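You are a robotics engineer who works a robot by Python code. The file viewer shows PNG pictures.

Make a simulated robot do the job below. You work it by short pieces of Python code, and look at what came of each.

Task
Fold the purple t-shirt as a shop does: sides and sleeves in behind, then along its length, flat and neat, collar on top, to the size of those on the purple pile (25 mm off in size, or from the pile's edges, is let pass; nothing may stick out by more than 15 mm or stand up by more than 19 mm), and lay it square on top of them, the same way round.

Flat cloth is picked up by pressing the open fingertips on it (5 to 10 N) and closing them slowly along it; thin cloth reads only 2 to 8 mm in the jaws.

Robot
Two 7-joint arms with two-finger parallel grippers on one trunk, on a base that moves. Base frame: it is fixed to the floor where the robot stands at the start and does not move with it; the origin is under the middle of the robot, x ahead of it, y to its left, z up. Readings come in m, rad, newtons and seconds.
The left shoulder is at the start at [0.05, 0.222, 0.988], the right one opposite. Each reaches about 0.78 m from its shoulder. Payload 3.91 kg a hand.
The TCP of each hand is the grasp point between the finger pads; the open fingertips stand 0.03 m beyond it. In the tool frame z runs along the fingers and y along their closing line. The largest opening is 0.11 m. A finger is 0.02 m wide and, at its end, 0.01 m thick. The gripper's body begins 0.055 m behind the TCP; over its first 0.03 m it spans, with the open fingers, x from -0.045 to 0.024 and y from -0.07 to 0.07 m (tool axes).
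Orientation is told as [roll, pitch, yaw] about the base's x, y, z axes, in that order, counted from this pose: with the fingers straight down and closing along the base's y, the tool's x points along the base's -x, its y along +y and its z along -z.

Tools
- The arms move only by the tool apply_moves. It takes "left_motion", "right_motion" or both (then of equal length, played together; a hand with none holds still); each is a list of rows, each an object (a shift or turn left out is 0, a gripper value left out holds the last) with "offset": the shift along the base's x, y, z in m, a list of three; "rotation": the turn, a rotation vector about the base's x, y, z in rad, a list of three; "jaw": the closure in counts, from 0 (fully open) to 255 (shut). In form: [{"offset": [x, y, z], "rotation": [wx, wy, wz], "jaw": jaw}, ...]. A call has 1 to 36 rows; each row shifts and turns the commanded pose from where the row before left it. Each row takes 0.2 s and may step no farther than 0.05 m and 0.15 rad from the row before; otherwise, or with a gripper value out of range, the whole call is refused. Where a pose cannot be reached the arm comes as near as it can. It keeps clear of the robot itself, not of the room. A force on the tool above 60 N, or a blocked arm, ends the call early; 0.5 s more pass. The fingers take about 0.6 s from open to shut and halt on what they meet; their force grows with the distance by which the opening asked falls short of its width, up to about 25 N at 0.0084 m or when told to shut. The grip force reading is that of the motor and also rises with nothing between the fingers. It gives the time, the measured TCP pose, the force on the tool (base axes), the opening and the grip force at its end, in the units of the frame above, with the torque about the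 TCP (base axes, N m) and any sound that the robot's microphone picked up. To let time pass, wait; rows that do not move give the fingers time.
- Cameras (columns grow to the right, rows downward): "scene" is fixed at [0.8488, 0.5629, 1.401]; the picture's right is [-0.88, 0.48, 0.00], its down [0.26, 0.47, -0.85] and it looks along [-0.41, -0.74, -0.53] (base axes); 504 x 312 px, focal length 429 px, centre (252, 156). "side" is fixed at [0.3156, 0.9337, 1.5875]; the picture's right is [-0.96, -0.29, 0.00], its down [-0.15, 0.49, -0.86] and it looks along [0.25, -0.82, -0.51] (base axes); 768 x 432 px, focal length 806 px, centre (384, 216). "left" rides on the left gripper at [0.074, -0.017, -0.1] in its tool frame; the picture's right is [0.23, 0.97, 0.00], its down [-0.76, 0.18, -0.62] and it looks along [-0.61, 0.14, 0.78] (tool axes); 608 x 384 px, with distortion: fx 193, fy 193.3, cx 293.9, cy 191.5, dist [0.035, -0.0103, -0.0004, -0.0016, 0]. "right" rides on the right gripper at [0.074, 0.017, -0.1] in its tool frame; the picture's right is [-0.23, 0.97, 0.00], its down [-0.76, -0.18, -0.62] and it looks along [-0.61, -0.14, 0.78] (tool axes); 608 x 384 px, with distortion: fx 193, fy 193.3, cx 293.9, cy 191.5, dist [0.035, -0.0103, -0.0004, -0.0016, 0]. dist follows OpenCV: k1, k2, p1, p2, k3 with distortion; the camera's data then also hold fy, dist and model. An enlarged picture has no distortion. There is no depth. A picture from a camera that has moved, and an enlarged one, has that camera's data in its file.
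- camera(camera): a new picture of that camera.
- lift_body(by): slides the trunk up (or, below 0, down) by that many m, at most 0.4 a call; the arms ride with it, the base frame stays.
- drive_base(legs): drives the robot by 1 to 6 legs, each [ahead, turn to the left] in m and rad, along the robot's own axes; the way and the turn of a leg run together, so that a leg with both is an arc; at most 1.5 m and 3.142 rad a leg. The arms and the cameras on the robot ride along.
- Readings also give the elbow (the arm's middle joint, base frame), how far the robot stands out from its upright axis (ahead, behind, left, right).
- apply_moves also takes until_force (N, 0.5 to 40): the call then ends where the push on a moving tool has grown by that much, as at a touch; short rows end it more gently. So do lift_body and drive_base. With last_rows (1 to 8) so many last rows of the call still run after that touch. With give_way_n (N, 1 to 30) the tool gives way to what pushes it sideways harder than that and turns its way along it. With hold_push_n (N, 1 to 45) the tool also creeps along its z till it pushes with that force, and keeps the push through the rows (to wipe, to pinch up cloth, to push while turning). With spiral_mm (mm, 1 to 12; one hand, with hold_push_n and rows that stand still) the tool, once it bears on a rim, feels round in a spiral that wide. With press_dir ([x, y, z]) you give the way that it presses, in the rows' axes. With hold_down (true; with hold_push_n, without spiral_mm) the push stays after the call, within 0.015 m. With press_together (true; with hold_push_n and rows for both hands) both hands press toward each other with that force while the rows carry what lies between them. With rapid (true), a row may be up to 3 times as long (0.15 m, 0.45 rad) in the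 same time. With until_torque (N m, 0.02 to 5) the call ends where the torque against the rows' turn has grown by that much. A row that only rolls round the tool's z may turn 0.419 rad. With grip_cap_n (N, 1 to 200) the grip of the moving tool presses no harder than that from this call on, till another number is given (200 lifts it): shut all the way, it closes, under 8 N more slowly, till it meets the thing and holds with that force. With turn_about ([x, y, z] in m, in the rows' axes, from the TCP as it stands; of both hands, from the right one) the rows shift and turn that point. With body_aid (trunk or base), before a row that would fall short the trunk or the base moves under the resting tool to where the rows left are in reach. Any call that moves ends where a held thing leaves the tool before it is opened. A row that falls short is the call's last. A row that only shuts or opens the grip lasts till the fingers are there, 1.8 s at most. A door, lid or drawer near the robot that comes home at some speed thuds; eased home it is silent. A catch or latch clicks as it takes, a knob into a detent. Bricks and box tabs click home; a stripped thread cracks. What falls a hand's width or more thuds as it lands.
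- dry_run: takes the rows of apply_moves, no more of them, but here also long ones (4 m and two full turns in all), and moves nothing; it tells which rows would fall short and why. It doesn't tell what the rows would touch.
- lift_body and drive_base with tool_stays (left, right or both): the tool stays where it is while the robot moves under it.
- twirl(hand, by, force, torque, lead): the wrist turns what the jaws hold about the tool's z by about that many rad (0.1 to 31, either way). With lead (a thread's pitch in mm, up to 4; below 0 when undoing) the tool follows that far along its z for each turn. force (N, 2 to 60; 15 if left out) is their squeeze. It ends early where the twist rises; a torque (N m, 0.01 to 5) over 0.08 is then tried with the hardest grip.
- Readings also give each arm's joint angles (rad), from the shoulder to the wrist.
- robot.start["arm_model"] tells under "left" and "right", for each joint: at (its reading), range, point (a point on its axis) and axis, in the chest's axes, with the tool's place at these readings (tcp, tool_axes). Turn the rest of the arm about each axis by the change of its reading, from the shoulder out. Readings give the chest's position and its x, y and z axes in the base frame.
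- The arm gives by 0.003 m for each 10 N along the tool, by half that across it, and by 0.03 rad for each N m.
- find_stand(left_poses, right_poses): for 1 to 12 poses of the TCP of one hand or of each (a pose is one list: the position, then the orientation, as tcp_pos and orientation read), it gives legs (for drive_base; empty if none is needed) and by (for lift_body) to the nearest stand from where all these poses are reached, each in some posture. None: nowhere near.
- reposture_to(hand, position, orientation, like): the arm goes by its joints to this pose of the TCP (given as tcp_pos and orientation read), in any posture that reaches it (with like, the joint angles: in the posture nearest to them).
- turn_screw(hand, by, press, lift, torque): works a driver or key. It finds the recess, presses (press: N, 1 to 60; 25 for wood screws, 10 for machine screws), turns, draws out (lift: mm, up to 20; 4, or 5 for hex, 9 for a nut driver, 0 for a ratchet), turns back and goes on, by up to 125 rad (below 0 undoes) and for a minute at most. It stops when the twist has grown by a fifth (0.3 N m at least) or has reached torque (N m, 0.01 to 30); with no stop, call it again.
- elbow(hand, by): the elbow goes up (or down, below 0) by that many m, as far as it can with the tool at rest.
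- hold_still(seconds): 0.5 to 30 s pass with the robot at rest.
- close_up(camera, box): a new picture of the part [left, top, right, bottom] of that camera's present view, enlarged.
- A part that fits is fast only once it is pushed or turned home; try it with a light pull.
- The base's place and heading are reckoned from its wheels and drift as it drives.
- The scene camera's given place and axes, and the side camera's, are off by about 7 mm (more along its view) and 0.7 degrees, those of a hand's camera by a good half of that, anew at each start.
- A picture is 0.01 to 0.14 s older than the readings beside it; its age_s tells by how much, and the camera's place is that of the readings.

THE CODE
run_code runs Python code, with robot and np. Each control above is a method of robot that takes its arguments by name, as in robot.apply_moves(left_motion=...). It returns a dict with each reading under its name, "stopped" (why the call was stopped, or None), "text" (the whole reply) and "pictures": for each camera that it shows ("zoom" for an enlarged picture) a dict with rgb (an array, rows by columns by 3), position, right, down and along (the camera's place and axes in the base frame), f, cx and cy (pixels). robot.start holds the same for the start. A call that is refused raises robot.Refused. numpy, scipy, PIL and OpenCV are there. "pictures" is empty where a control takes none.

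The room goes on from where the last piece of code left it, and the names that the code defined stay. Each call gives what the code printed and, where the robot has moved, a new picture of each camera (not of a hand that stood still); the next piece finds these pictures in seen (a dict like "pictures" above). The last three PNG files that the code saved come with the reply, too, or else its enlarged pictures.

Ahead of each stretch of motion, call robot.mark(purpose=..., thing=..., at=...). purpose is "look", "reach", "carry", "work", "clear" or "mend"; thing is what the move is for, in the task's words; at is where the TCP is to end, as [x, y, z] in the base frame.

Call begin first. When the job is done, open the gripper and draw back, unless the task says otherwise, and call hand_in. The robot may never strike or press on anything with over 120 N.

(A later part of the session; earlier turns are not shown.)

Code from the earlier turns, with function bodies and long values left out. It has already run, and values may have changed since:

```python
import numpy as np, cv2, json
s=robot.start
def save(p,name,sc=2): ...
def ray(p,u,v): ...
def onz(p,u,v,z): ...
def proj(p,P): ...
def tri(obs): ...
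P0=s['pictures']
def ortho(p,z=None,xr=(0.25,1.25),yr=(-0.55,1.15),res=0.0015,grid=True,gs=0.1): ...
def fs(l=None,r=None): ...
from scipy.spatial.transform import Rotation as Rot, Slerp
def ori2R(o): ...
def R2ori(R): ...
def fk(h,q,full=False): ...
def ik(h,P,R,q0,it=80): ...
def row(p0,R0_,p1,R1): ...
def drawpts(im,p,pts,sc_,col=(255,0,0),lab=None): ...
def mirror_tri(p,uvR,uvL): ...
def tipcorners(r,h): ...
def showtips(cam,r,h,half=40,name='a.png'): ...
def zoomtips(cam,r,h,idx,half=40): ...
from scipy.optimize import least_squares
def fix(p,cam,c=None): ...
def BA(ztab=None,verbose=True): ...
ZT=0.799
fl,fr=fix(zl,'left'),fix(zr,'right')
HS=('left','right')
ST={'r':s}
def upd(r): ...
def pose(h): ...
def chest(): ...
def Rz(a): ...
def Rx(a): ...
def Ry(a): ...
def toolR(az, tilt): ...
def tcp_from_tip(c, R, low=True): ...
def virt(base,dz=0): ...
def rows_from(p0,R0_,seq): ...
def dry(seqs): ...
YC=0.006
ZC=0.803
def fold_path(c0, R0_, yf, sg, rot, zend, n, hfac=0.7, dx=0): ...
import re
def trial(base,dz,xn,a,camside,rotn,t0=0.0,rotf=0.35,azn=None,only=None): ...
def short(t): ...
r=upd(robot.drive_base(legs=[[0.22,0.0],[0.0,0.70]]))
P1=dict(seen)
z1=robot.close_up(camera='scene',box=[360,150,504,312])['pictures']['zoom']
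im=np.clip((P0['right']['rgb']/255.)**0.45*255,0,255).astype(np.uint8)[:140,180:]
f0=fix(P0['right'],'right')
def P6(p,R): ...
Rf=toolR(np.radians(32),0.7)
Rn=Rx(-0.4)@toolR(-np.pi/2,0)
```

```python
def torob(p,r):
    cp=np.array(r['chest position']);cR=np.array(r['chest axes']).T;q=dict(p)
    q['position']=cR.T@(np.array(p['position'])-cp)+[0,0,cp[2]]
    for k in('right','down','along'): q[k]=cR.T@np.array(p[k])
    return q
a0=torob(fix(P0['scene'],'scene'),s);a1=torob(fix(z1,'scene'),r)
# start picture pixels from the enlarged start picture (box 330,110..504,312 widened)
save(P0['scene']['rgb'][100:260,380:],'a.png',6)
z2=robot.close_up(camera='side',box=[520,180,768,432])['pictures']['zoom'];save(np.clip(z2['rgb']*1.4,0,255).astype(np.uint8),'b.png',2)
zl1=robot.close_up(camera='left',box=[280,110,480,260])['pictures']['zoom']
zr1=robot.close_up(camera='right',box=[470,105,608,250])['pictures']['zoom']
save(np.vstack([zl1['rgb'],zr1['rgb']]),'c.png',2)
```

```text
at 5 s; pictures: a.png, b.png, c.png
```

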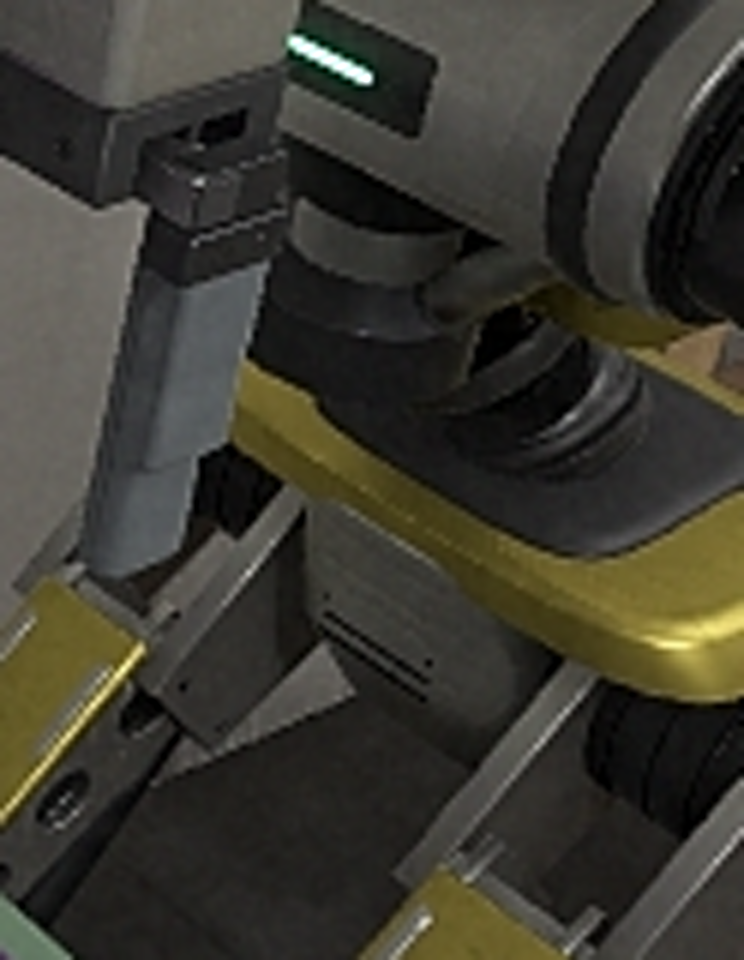

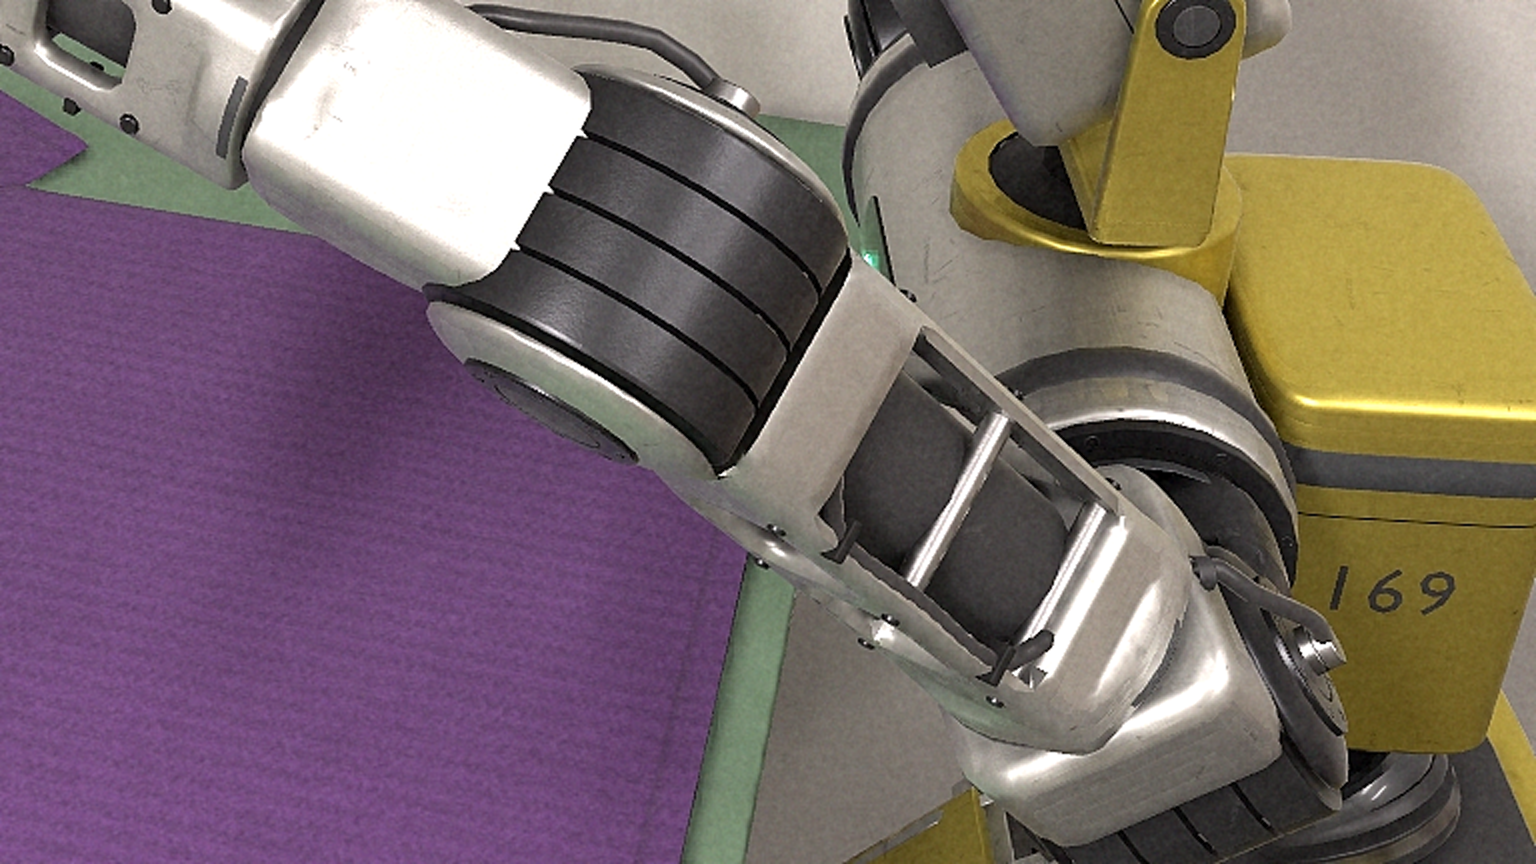

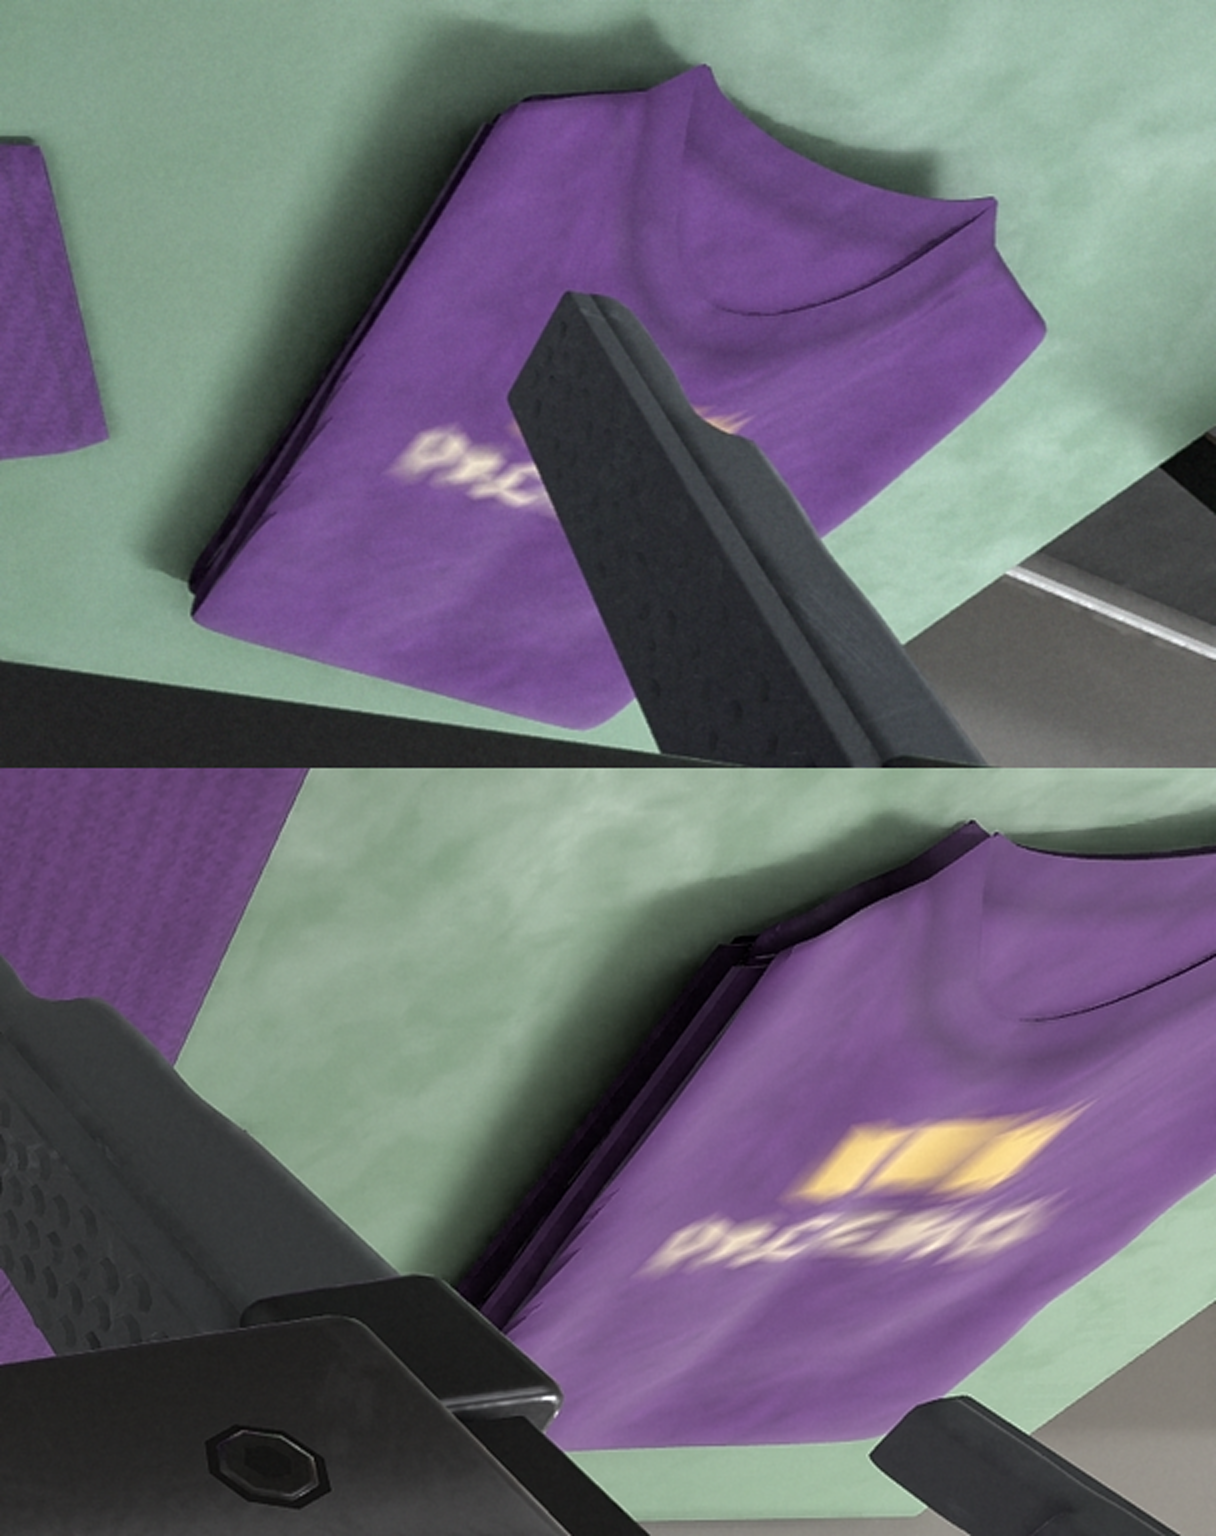

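```python
print('hip plate corner',tri([(a0,380+670/6,100+640/6),(a1,745/2,308/2)]))
print('dark pad corner',tri([(a0,380+595/6,100+557/6),(a1,665/2,256/2)]))
print('vent dot',tri([(a0,380+429/6,100+663/6),(a1,567/2,329/2)]))
fl1,fr1=fix(zl1,'left'),fix(zr1,'right')
print('collar R',tri([(fl1,706/2,65/2),(fr1,997/2,(833-768)/2),(fl,571/2,162/2),(fr,1037/2,121/2)]))
print('collar L',tri([(fl1,997/2,198/2),(fl,955/2,224/2)]))
print('shoulder L',tri([(fl1,1047/2,330/2),(fl,1055/2,345/2)]))
print('neck front',tri([(fl1,770/2,315/2),(fr1,1095/2,(1010-768)/2)]))
print('P',tri([(fl1,425/2,448/2),(fr1,685/2,(1238-768)/2),(fl,325/2,545/2),(fr,810/2,452/2)]))
print('sleeve L tip, low',onz(fl1,109/2,438/2,0.802),onz(fl1,40/2,143/2,0.802))
a=ortho(fl1,0.83,(0.57,1.05),(0.38,0.82),0.0007,gs=0.05);b=ortho(fr1,0.83,(0.57,1.05),(0.38,0.82),0.0007,gs=0.05)
save(np.hstack([a,b]),'o.png',1.2)
save(ortho(fix(P1['left'],'left'),0.802,(0.3,1.15),(-0.5,0.95),0.0012),'a.png',1)
save(ortho(fix(P1['right'],'right'),0.802,(0.3,1.15),(-0.5,0.95),0.0012),'b.png',1)
```

```text
hip plate corner (array([-0.02411565,  0.13524081,  0.75142072]), [array([ 1.9, -0.7]), array([-3.6,  1.9])])
dark pad corner (array([-0.05352699,  0.07531677,  0.739105  ]), [array([-0.8,  0.2]), array([ 1.6, -0.6])])
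vent dot (array([-0.03934877,  0.02928631,  0.65552653]), [array([-0.1,  0. ]), array([ 0.3, -0.1])])
collar R (array([0.62295991, 0.51181082, 0.82439308]), [array([-2.2, -1.3]), array([-1.9,  2.8]), array([ 2.4, -0.8]), array([ 2.4, -0.9])])
collar L (array([0.61476544, 0.65112359, 0.82954792]), [array([-2. , -0.5]), array([2.5, 0.6])])
shoulder L (array([0.64628289, 0.70901716, 0.84350271]), [array([-1.7, -0.6]), array([2.2, 0.7])])
neck front (array([0.69454927, 0.61501535, 0.8272048 ]), [array([-0.9,  0.6]), array([ 1.3, -0.9])])
P (array([0.81010022, 0.51193105, 0.83942941]), [array([-1.1, -2.4]), array([-2.2,  2.5]), array([ 3. , -1.2]), array([1.9, 0.9])])
sleeve L tip, low [0.8975663  0.38967177 0.802     ] [0.76416099 0.30359393 0.802     ]
at 5 s; pictures: o.png, a.png, b.png
```

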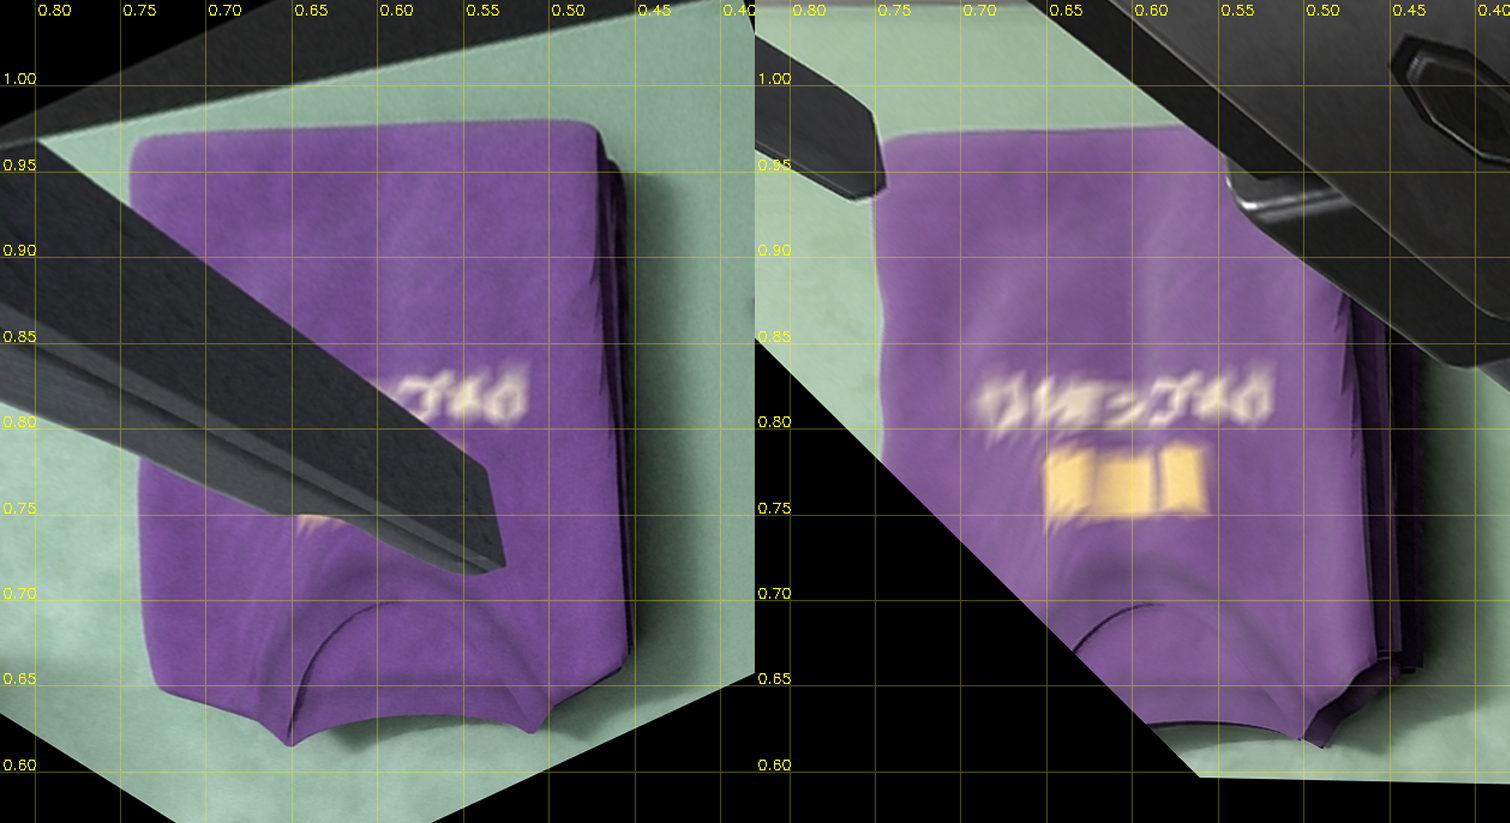

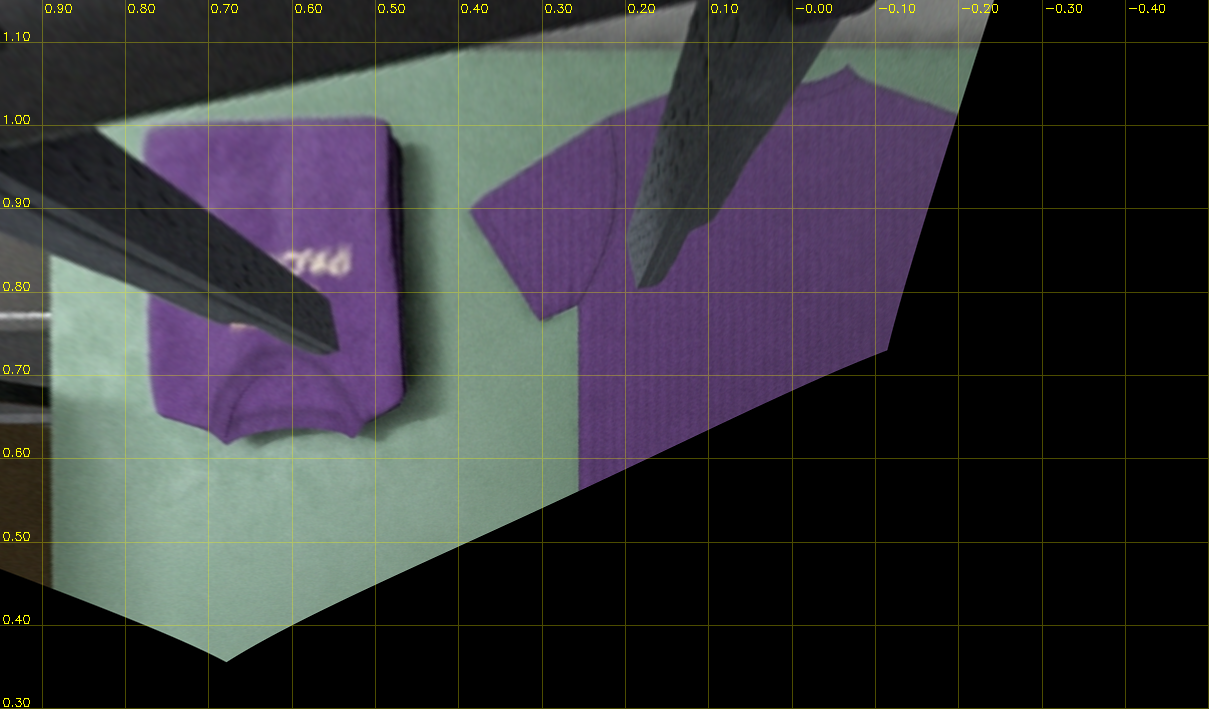

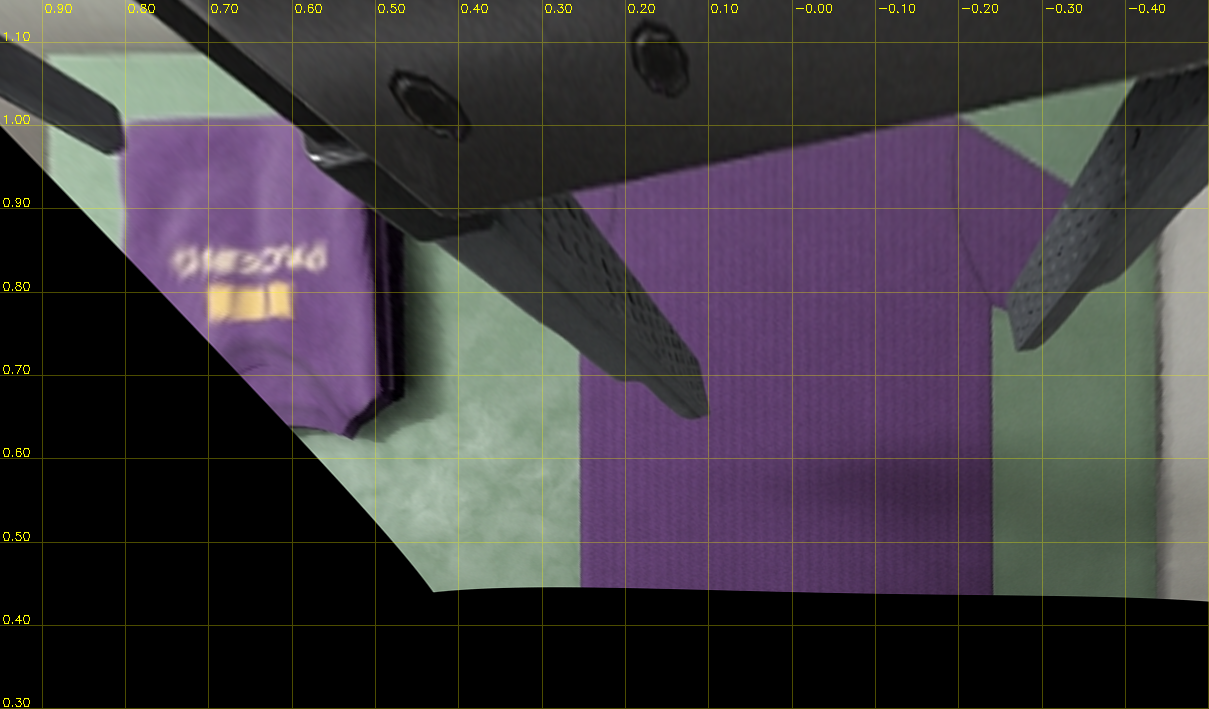

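```python
MY=np.diag([1.,-1,1])
def side_plan(sg,xn,a,cs,rotn,t0,rotf=0.35,n=6,yf=None):
    # sg=+1: left side of the shirt (flap moves to -y)
    yf=YC+sg*0.136 if yf is None else yf
    Rf=toolR(np.radians(32*sg),a);cf0=np.array([0.903,YC+sg*0.343,ZC]);cf=np.array([0.915,YC+sg*0.324,ZC])
    Rn=Rx(-sg*t0)@toolR(-sg*cs*np.pi/2,0);cn=np.array([xn,YC+sg*0.237,ZC]);up=np.array([0,0,0.1])
    F=[(tcp_from_tip(cf0,Rf)+up-[0.04,sg*0.025,0],Rf),(tcp_from_tip(cf0,Rf),Rf)]+fold_path(cf,Rf,yf,-sg,rotf,0.815,n)
    N=[(tcp_from_tip(cn,Rn)+up,Rn),(tcp_from_tip(cn,Rn),Rn)]+fold_path(cn,Rn,yf,-sg,rotn,0.815,n)
    return F,N
def trialL(base,dz,*a,**k):
    V=virt(base,dz);F,N=side_plan(1,*a,**k);cp,cR=chest()
    L=[(cp+cR@[0.4,0.15,0.05],cR@toolR(np.radians(-110),0))]+[V(*x) for x in N]
    Rr=[(cp+cR@[0.45,-0.2,0.08],cR@toolR(np.radians(70),0))]+[V(*x) for x in F]
    return dry({'left':L,'right':Rr})
for dz in(0,-0.05,-0.1):
    for th in(0.6,0.7,0.8):
        print(dz,th,[''.join('Y' if 'every' in trialL((0.218,0,th),dz,xn,a,1,rn,0.4) else '.' for rn in(0.2,0.4,0.6)) for a in(0.65,0.75,0.85) for xn in(0.42,)])
print(trialL((0.218,0,0.7),-0.05,0.42,0.75,1,0.4,0.4))
```

```text
0 0.6 ['...', 'YY.', 'YY.']
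0 0.7 ['YY.', 'YY.', 'YY.']
0 0.8 ['YY.', 'YY.', 'YY.']
-0.05 0.6 ['...', 'YYY', 'YYY']
-0.05 0.7 ['YY.', 'YY.', 'YY.']
-0.05 0.8 ['YY.', 'YY.', 'YY.']
-0.1 0.6 ['...', '...', 'YY.']
-0.1 0.7 ['YY.', 'YY.', 'YY.']
-0.1 0.8 ['Y..', 'Y..', 'Y..']
every row is in reach
at 5 s; pictures: scene, side
```

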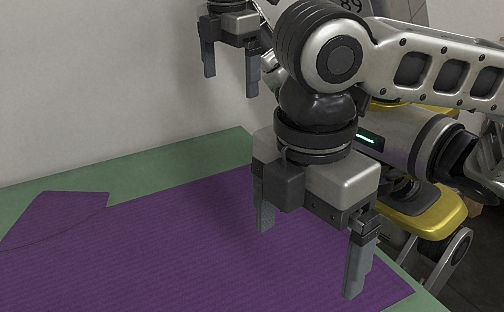

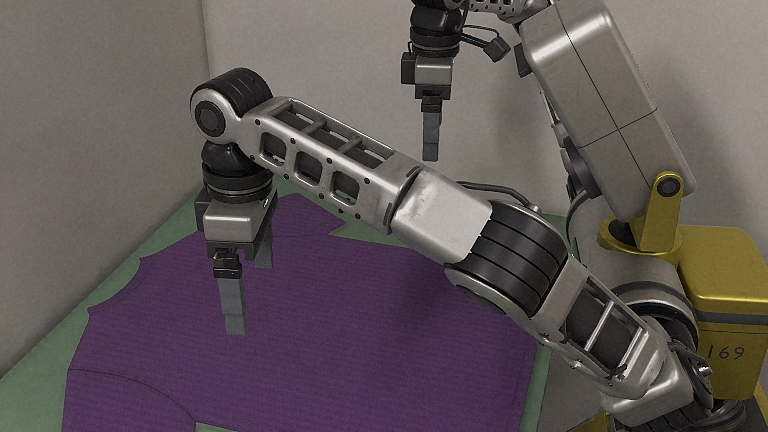

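```python
robot.mark(purpose='reach',thing='left side and sleeve of the purple t-shirt',at=[0.885,0.335,0.83])
r=upd(robot.lift_body(by=-0.06))
print(r['stopped'],r['chest position'],r['robot x, y, heading'])
t=fs(r=[P6([0.8,0.35,0.83],toolR(0,0.5))]);print(t)
print(fs(r=[P6([0.9,0.35,0.83],toolR(0.5,0.7))]))
if 'by: 0.0' in t:
    r=upd(robot.drive_base(legs=[[0.0,0.70-r['robot x, y, heading'][2]]]));print(r['text'])
```

```text
None [0.218, -0.0, 0.9279] [0.2172, -0.0004, 0.206]
legs: [[0.0, -0.785], [-0.1061, 0.0], [0.0, 1.833]]
by: 0.0
legs: [[0.0, -0.785], [-0.1061, 0.0], [0.0, 2.356]]
by: 0.0
time_s: 8.9
left_tcp_pos: [0.4459, 0.4836, 1.0421]
left_orientation: [-0.002, -0.002, 0.719]
left_force: [0.3, -0.5, -0.3]
left_wrist_torque: [0.17, -0.04, -0.08]
left_gripper_width: 0.1102
left_gripper_force: 0.0
left_joint angles: [2.489, 0.365, -2.288, 0.99, -0.728, 1.824, -2.723]
left_elbow: [0.187, 0.39, 1.145]
right_tcp_pos: [0.5446, 0.1007, 1.0702]
right_orientation: [0.002, 0.0, 0.715]
right_force: [0.3, 0.2, 0.1]
right_wrist_torque: [0.02, 0.09, -0.06]
right_gripper_width: 0.1102
right_gripper_force: 0.1
right_joint angles: [2.747, 0.559, -1.951, 1.627, -0.592, 1.84, -2.131]
right_elbow: [0.576, -0.171, 1.167]
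trunk travel left (down, up): [-0.17, 0.313]
robot x, y, heading: [0.2183, -0.0021, 0.721]
stands out: [0.53, 0.29, 0.39, 0.44]
chest position: [0.2181, -0.0, 0.9279]
chest axes: [[0.754, 0.6569, 0.0], [-0.6569, 0.754, 0.0], [0.0, 0.0, 1.0]]
stops so far: 1
at 9 s; pictures: scene, right, left, side
```

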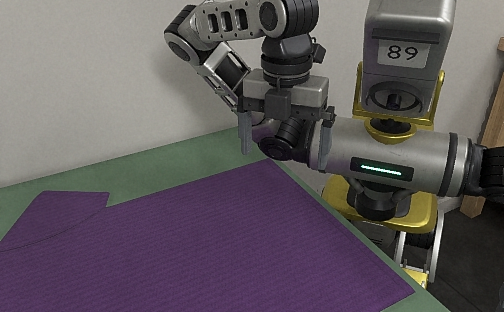

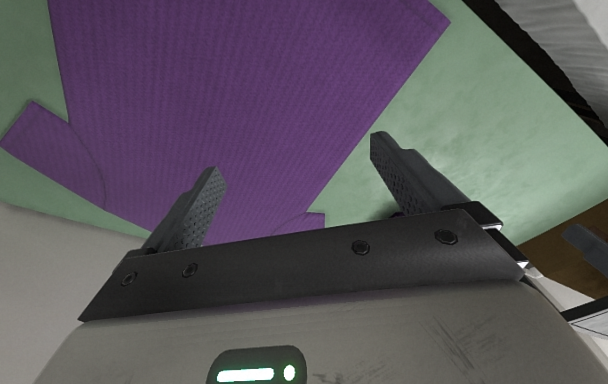

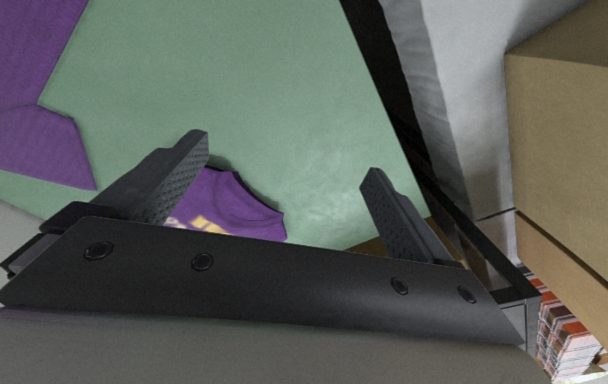

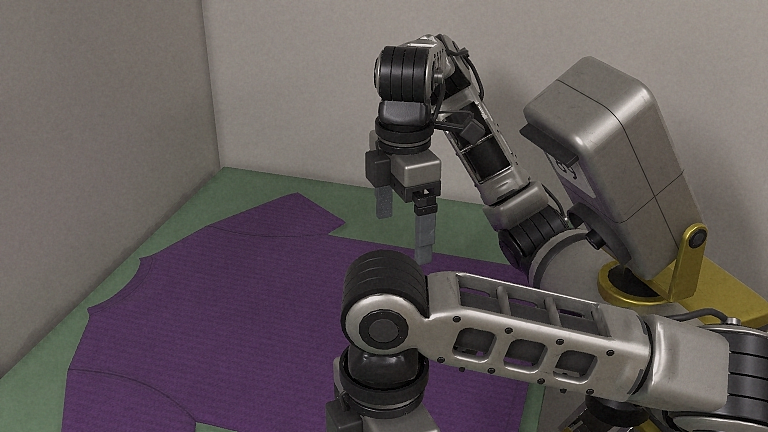

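```python
P2=dict(seen)
SH=np.array([(0.3707,-0.242),(0.786,-0.244),(0.766,-0.292),(0.899,-0.376),(1.013,-0.206),(1.058,-0.084),(1.074,-0.071),(1.05,0.006),(1.074,0.084),(1.06,0.097),(1.015,0.218),(0.90,0.388),(0.766,0.303),(0.786,0.256),(0.3706,0.255)])
TB=np.array([(0.35,-0.4415),(1.096,-0.4415),(1.096,0.89),(0.35,0.89)])
WC=np.zeros(3)   # odometry -> true frame correction (x,y,theta) about the origin
def totrue(p):
    q=dict(p);R=Rz(WC[2]);q['position']=R@np.array(p['position'])+[WC[0],WC[1],0]
    for k in('right','down','along'): q[k]=R@np.array(p[k])
    return q
def cam(p,c): return totrue(fix(p,c)) if c in HS else fix(p,c)
def top(p,c,z=0.802,xr=(0.3,1.15),yr=(-0.5,0.95),res=0.0012,polys=(),gs=0.1):
    im=ortho(cam(p,c),z,xr,yr,res,gs=gs)
    for P in polys:
        pts=np.array([[(yr[1]-y)/res,(xr[1]-x)/res] for x,y in P]);cv2.polylines(im,[np.round(pts*8).astype(np.int32)],True,(255,60,60),1,cv2.LINE_AA,3)
    return im
save(top(P2['left'],'left',polys=[SH,TB]),'a.png',1);save(top(P2['right'],'right',polys=[SH,TB]),'b.png',1)
ta2=showtips('scene',r,'right',30,'c.png')
```

```text
at 9 s; pictures: a.png, b.png, c.png
```

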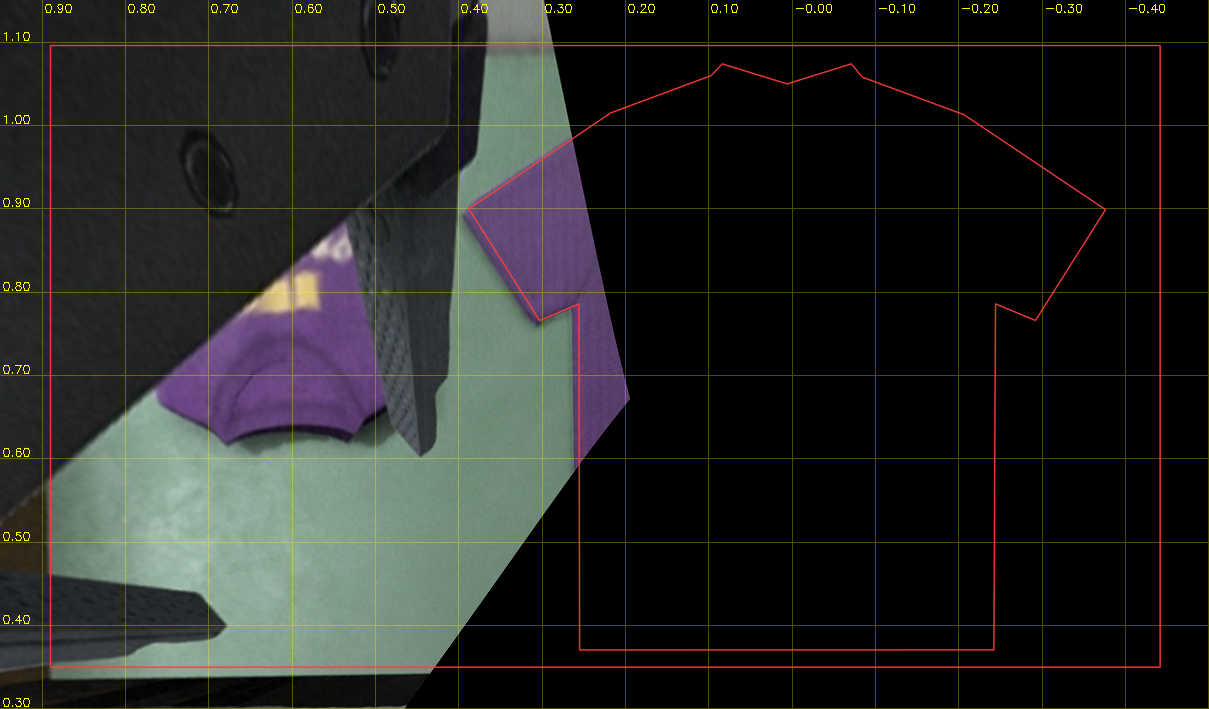

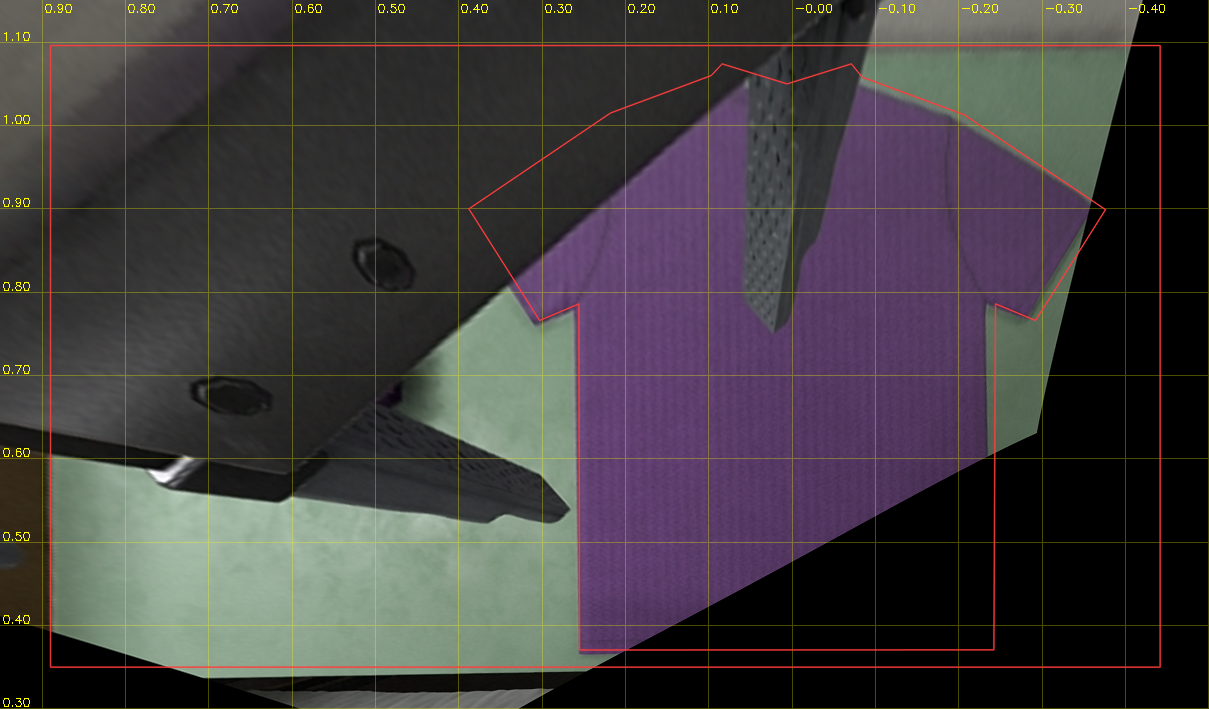

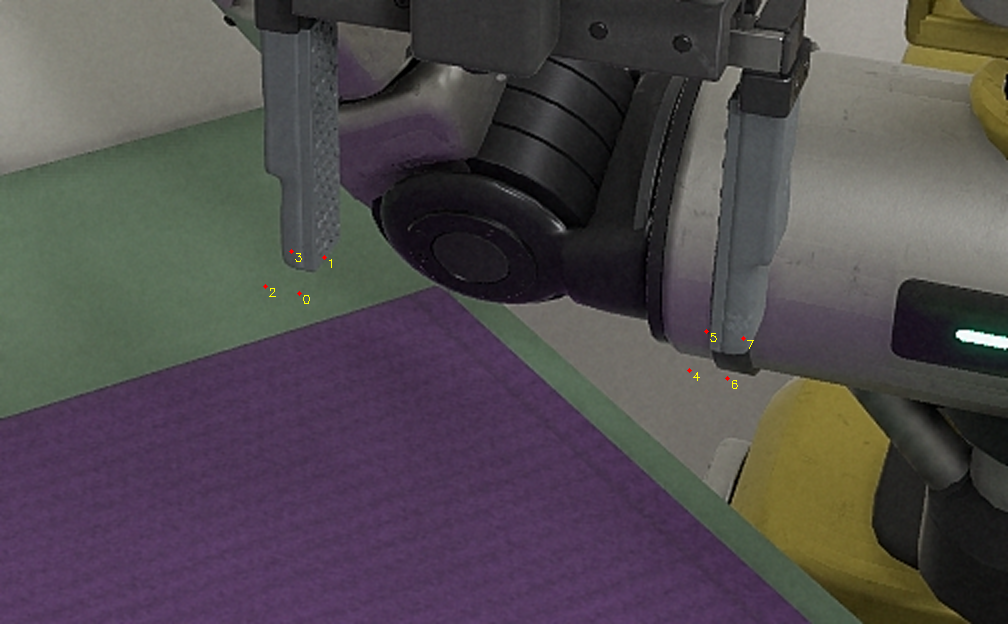

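```python
from scipy.ndimage import map_coordinates
def greenness(p):
    f=cv2.GaussianBlur(p['rgb'],(0,0),0.6).astype(float); return (f[...,1]-0.5*(f[...,0]+f[...,2]))/(f.sum(-1)/3+25)
def edge_obs(p,c,segs,rng=0.025):
    # segs: (A,B,z,n) ; n points to the green side
    q=cam(p,c);g=greenness(p);H,W=g.shape;out=[]
    for A,B,z,n,need_purple in segs:
        A=np.array(A);B=np.array(B);n=np.array(n,float);L=np.linalg.norm(B-A)
        for t in np.arange(0.02,L-0.015,0.015):
            P=A+(B-A)*t/L;d=np.arange(-rng,rng,0.0005)
            uv=proj(q,np.c_[P+d[:,None]*n,np.full(len(d),z)])
            if uv[:,0].min()<2 or uv[:,0].max()>W-3 or uv[:,1].min()<2 or uv[:,1].max()>H-3: continue
            v=map_coordinates(g,[uv[:,1]-0.5,uv[:,0]-0.5],order=1)
            lo,hi=np.median(v[:12]),np.median(v[-12:])
            if hi<0.07 or lo>0.04 or (need_purple and lo>-0.12): continue
            m=(lo+hi)/2;k=np.where((v[:-1]<m)&(v[1:]>=m))[0]
            if len(k)!=1: continue
            out.append((P+d[k[0]]*n,n,P))
    return out
def polysegs(P,z,idx,out=True):
    S=[]
    cen=np.mean(P,0);area=np.sum(P[:,0]*np.roll(P[:,1],-1)-np.roll(P[:,0],-1)*P[:,1])
    for i in idx:
        A,B=P[i],P[(i+1)%len(P)];d=(B-A)/np.linalg.norm(B-A);n=np.array([d[1],-d[0]])*np.sign(area)
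        S.append((A,B,z,n if out else -n,out))
    return S
def register(pics,segs,verbose=True):
    global WC
    for it in range(3):
        O=sum([edge_obs(p,c,segs,0.03 if it==0 else 0.015) for c,p in pics],[])
        X=np.array([o[0] for o in O]);N=np.array([o[1] for o in O]);P=np.array([o[2] for o in O])
        f=lambda w:np.r_[np.sum(((X@Rz(w[2])[:2,:2].T+w[:2])-P)*N,1)/0.002,w/[0.02,0.02,0.03]]
        o=least_squares(f,np.zeros(3),loss='soft_l1');w=o.x
        WC=np.r_[Rz(w[2])[:2,:2]@WC[:2]+w[:2],WC[2]+w[2]]
    if verbose: print('WC',np.round(WC,4),'n',len(O),'nx',int((np.abs(N[:,0])>0.7).sum()),'rms mm',round(2*np.sqrt(np.mean(o.fun[:-3]**2)),2))
register([('left',P2['left']),('right',P2['right'])],polysegs(SH,0.802,[0,2,3,4,9,10,11,13,14]))
save(top(P2['left'],'left',z=ZT,polys=[SH,TB]),'a.png',1);save(top(P2['right'],'right',z=ZT+0.002,polys=[SH,TB]),'b.png',1)
```

```text
WC [ 0.0021  0.0039 -0.0162] n 92 nx 28 rms mm 2.68
at 9 s; pictures: a.png, b.png
```

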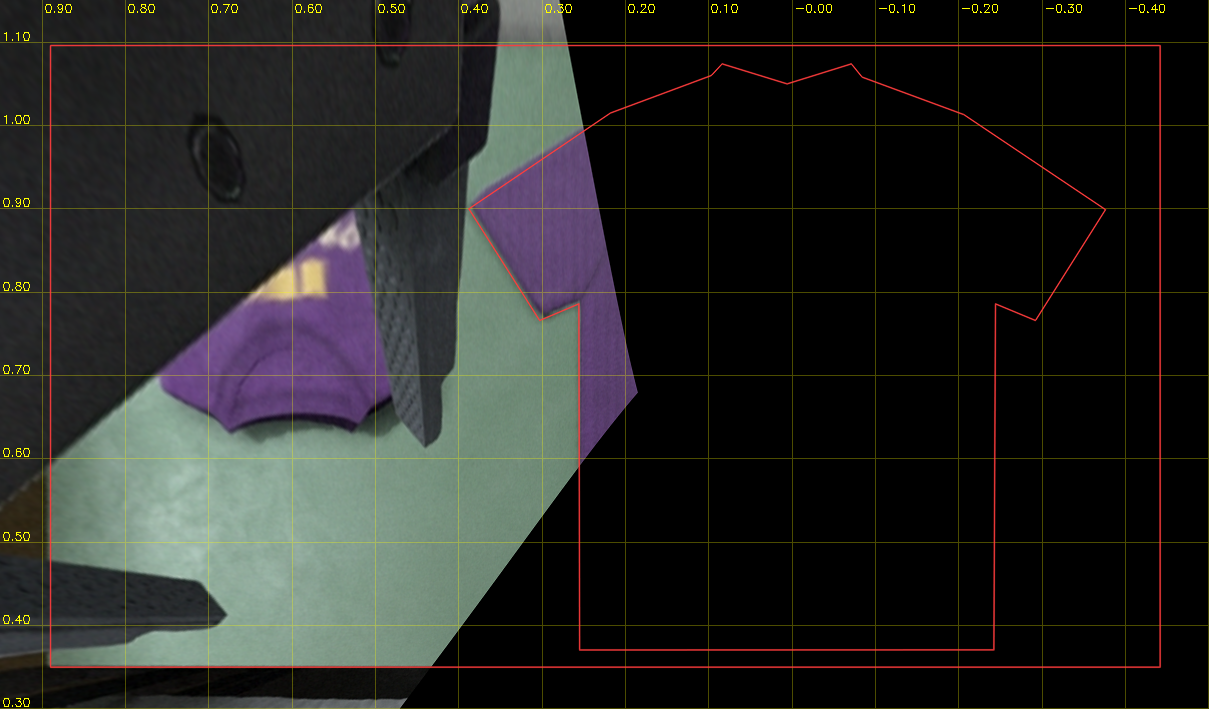

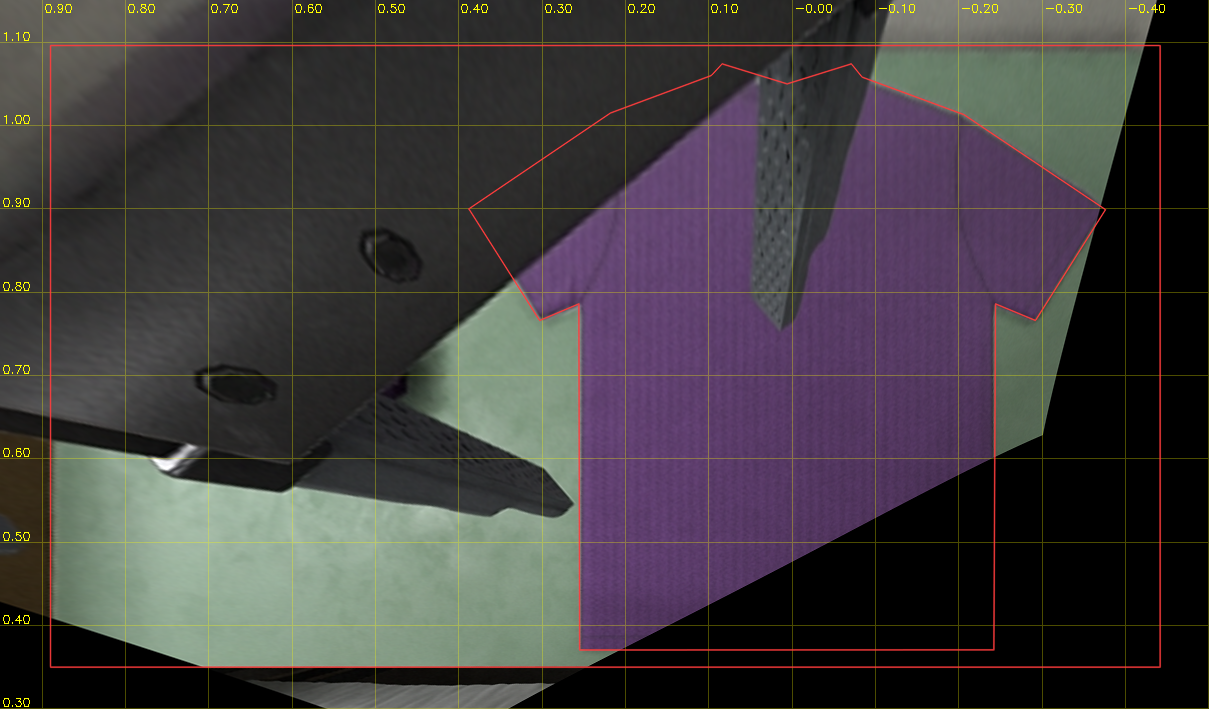

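```python
def T2O(p,R): Q=Rz(-WC[2]); return Q@(np.array(p)-[WC[0],WC[1],0]),Q@R
def O2T(p,R): Q=Rz(WC[2]); return Q@np.array(p)+[WC[0],WC[1],0],Q@R
CMD={}
def sync(hs=HS):
    for h in hs: CMD[h]=pose(h)
def tpose(h): return O2T(*pose(h))
def cpose(h): return O2T(*CMD[h])
def jawc(w): return int(round(255*(1-w/0.11)))
def build(ways,v=0.035,w=0.13,nmin=None):
    # ways: hand -> list of (p,R[,jaw]) in the true frame, equal lengths
    cur={h:CMD[h] for h in ways};out={h:[] for h in ways};n=len(next(iter(ways.values())))
    for i in range(n):
        tg={h:T2O(*ways[h][i][:2]) for h in ways};k=1 if nmin is None else (nmin[i] if hasattr(nmin,'__len__') else nmin)
        for h in ways:
            k=max(k,int(np.ceil(np.linalg.norm(tg[h][0]-cur[h][0])/v-1e-6)),int(np.ceil(Rot.from_matrix(tg[h][1]@cur[h][1].T).magnitude()/w-1e-6)))
        for h in ways:
            d=row(*cur[h],*tg[h])
            for j in range(k):
                e={'offset':[x/k for x in d['offset']],'rotation':[x/k for x in d['rotation']]}
                if len(ways[h][i])>2 and ways[h][i][2] is not None: e['jaw']=int(ways[h][i][2])
                out[h].append(e)
            cur[h]=tg[h]
    return out,cur
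def status(r=None):
    r=r or ST['r']
    print('t',r['time_s'],'stopped',r['stopped'],'chest',r['chest position'])
    for h in HS:
        p,R=tpose(h);print(h,'tcp',np.round(p,4),'err',np.round((pose(h)[0]-CMD[h][0])*1000,1),round(Rot.from_matrix(pose(h)[1]@CMD[h][1].T).magnitude(),3),'F',r[h+'_force'],'w',r[h+'_gripper_width'],r[h+'_gripper_force'],'elbow',r[h+'_elbow'],'q',r[h+'_joint angles'])
    ex=[l for l in r['text'].split('\n') if not re.match(r'(left_|right_|time_s|trunk travel|robot x|stands out|chest )',l)]
    if ex: print(ex)
def go(ways,v=0.035,w=0.13,nmin=None,check=True,test=False,**kw):
    rows,end=build(ways,v,w,nmin);n=len(next(iter(rows.values())))
    if test or (check and n<=36):
        if n<=36: t=robot.dry_run(**{h+'_motion':rows[h] for h in rows})['text']
        else: t=dry({h:[T2O(*x[:2]) for x in ways[h]] for h in ways})
        if test: print(n,'rows:',t);return
        if 'every' not in t: print('NOT MOVED',n,t);return None
    for i in range(0,n,36):
        r=upd(robot.apply_moves(**{h+'_motion':rows[h][i:i+36] for h in rows},**kw))
        if r['stopped']: break
    if r['stopped'] or 'hold_push_n' in kw: sync(list(ways))
    else: CMD.update(end)
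    status();return r
def smooth(p0,R0_,pts,Rs,n):
    # Bezier through control points, rotations by piecewise slerp, eased
    P=[np.array(p0)]+[np.array(p) for p in pts];sl=Slerp(np.linspace(0,1,len(Rs)+1),Rot.from_matrix([R0_]+list(Rs)));out=[]
    for t in np.linspace(0,1,n+1)[1:]:
        t=0.75*t+0.25*(3*t*t-2*t**3);Q=P
        while len(Q)>1: Q=[a*(1-t)+b*t for a,b in zip(Q[:-1],Q[1:])]
        out.append((Q[0],sl(min(t,1)).as_matrix()))
    return out
sync()
OPEN=0.045
uL=np.array([0.557,-0.83,0]);vL=np.array([-0.845,-0.534,0])
cF=np.array([0.900,0.388,ZC])+0.0365*uL+0.018*vL;RF=toolR(np.radians(32.3),0.68)
cN=np.array([0.41,0.241,ZC]);RN=Rx(-0.4)@toolR(-np.pi/2,0)
hov=np.array([0,0,0.045])
pF,pN=tcp_from_tip(cF,RF)+hov,tcp_from_tip(cN,RN)+hov
A=smooth(*cpose('right'),[[0.68,0.2,1.02],pF],[toolR(np.radians(126),0)@np.eye(3),RF],28)
B=smooth(*cpose('left'),[[0.43,0.33,0.97],pN],[RN],28)
ways={'right':[(p,R,jawc(OPEN)) for p,R in A],'left':[(p,R,jawc(OPEN)) for p,R in B]}
go(ways,v=0.05,w=0.15,test=True)
F,N=side_plan(1,0.432,0.68,1,0.4,0.4)
print(dry({'right':[T2O(*x) for x in [A[13],A[-1]]+F[1:]],'left':[T2O(*x) for x in [B[13],B[-1]]+N[1:]]}))
```

```text
28 rows: every row is in reach
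every row is in reach
at 9 s; pictures: scene, side
```

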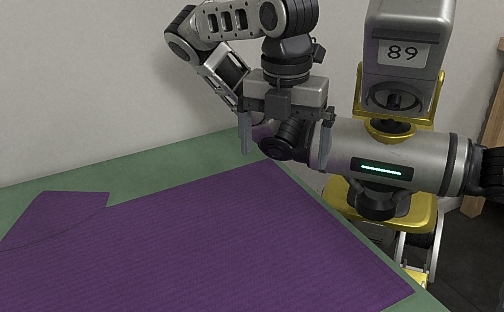

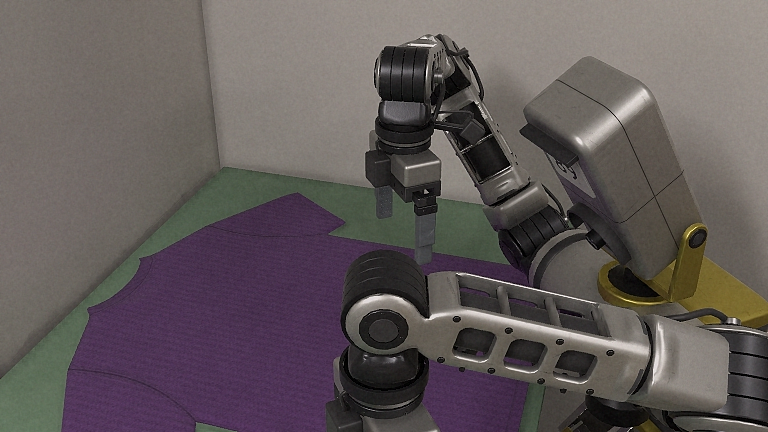

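```python
robot.mark(purpose='reach',thing='left side and sleeve of the purple t-shirt',at=[float(x) for x in T2O(pF-hov,RF)[0]])
r=go(ways,v=0.05,w=0.15)
```

```text
t 14.9 stopped None chest [0.218, -0.0001, 0.9279]
left tcp [0.4093 0.2445 0.8796] err [-0.7  0.   0.5] 0.005 F [-0.5, 0.9, 1.4] w 0.0446 0.1 elbow [0.14, 0.415, 1.133] q [2.513, 0.548, -2.199, 2.04, -0.457, 1.114, -1.311]
right tcp [0.895  0.3423 0.8768] err [-0.1  0.6 -0.2] 0.007 F [2.2, 0.4, -1.4] w 0.0446 0.2 elbow [0.621, 0.054, 1.003] q [1.866, 0.061, -2.204, 0.431, -1.203, 0.995, 0.508]
["left joints allow a turn about the tool's z of: [2.094, -4.712]", "right joints allow a turn about the tool's z of: [2.443, -3.491]", 'stops so far: 1']
at 15 s; pictures: scene, right, left, side
```

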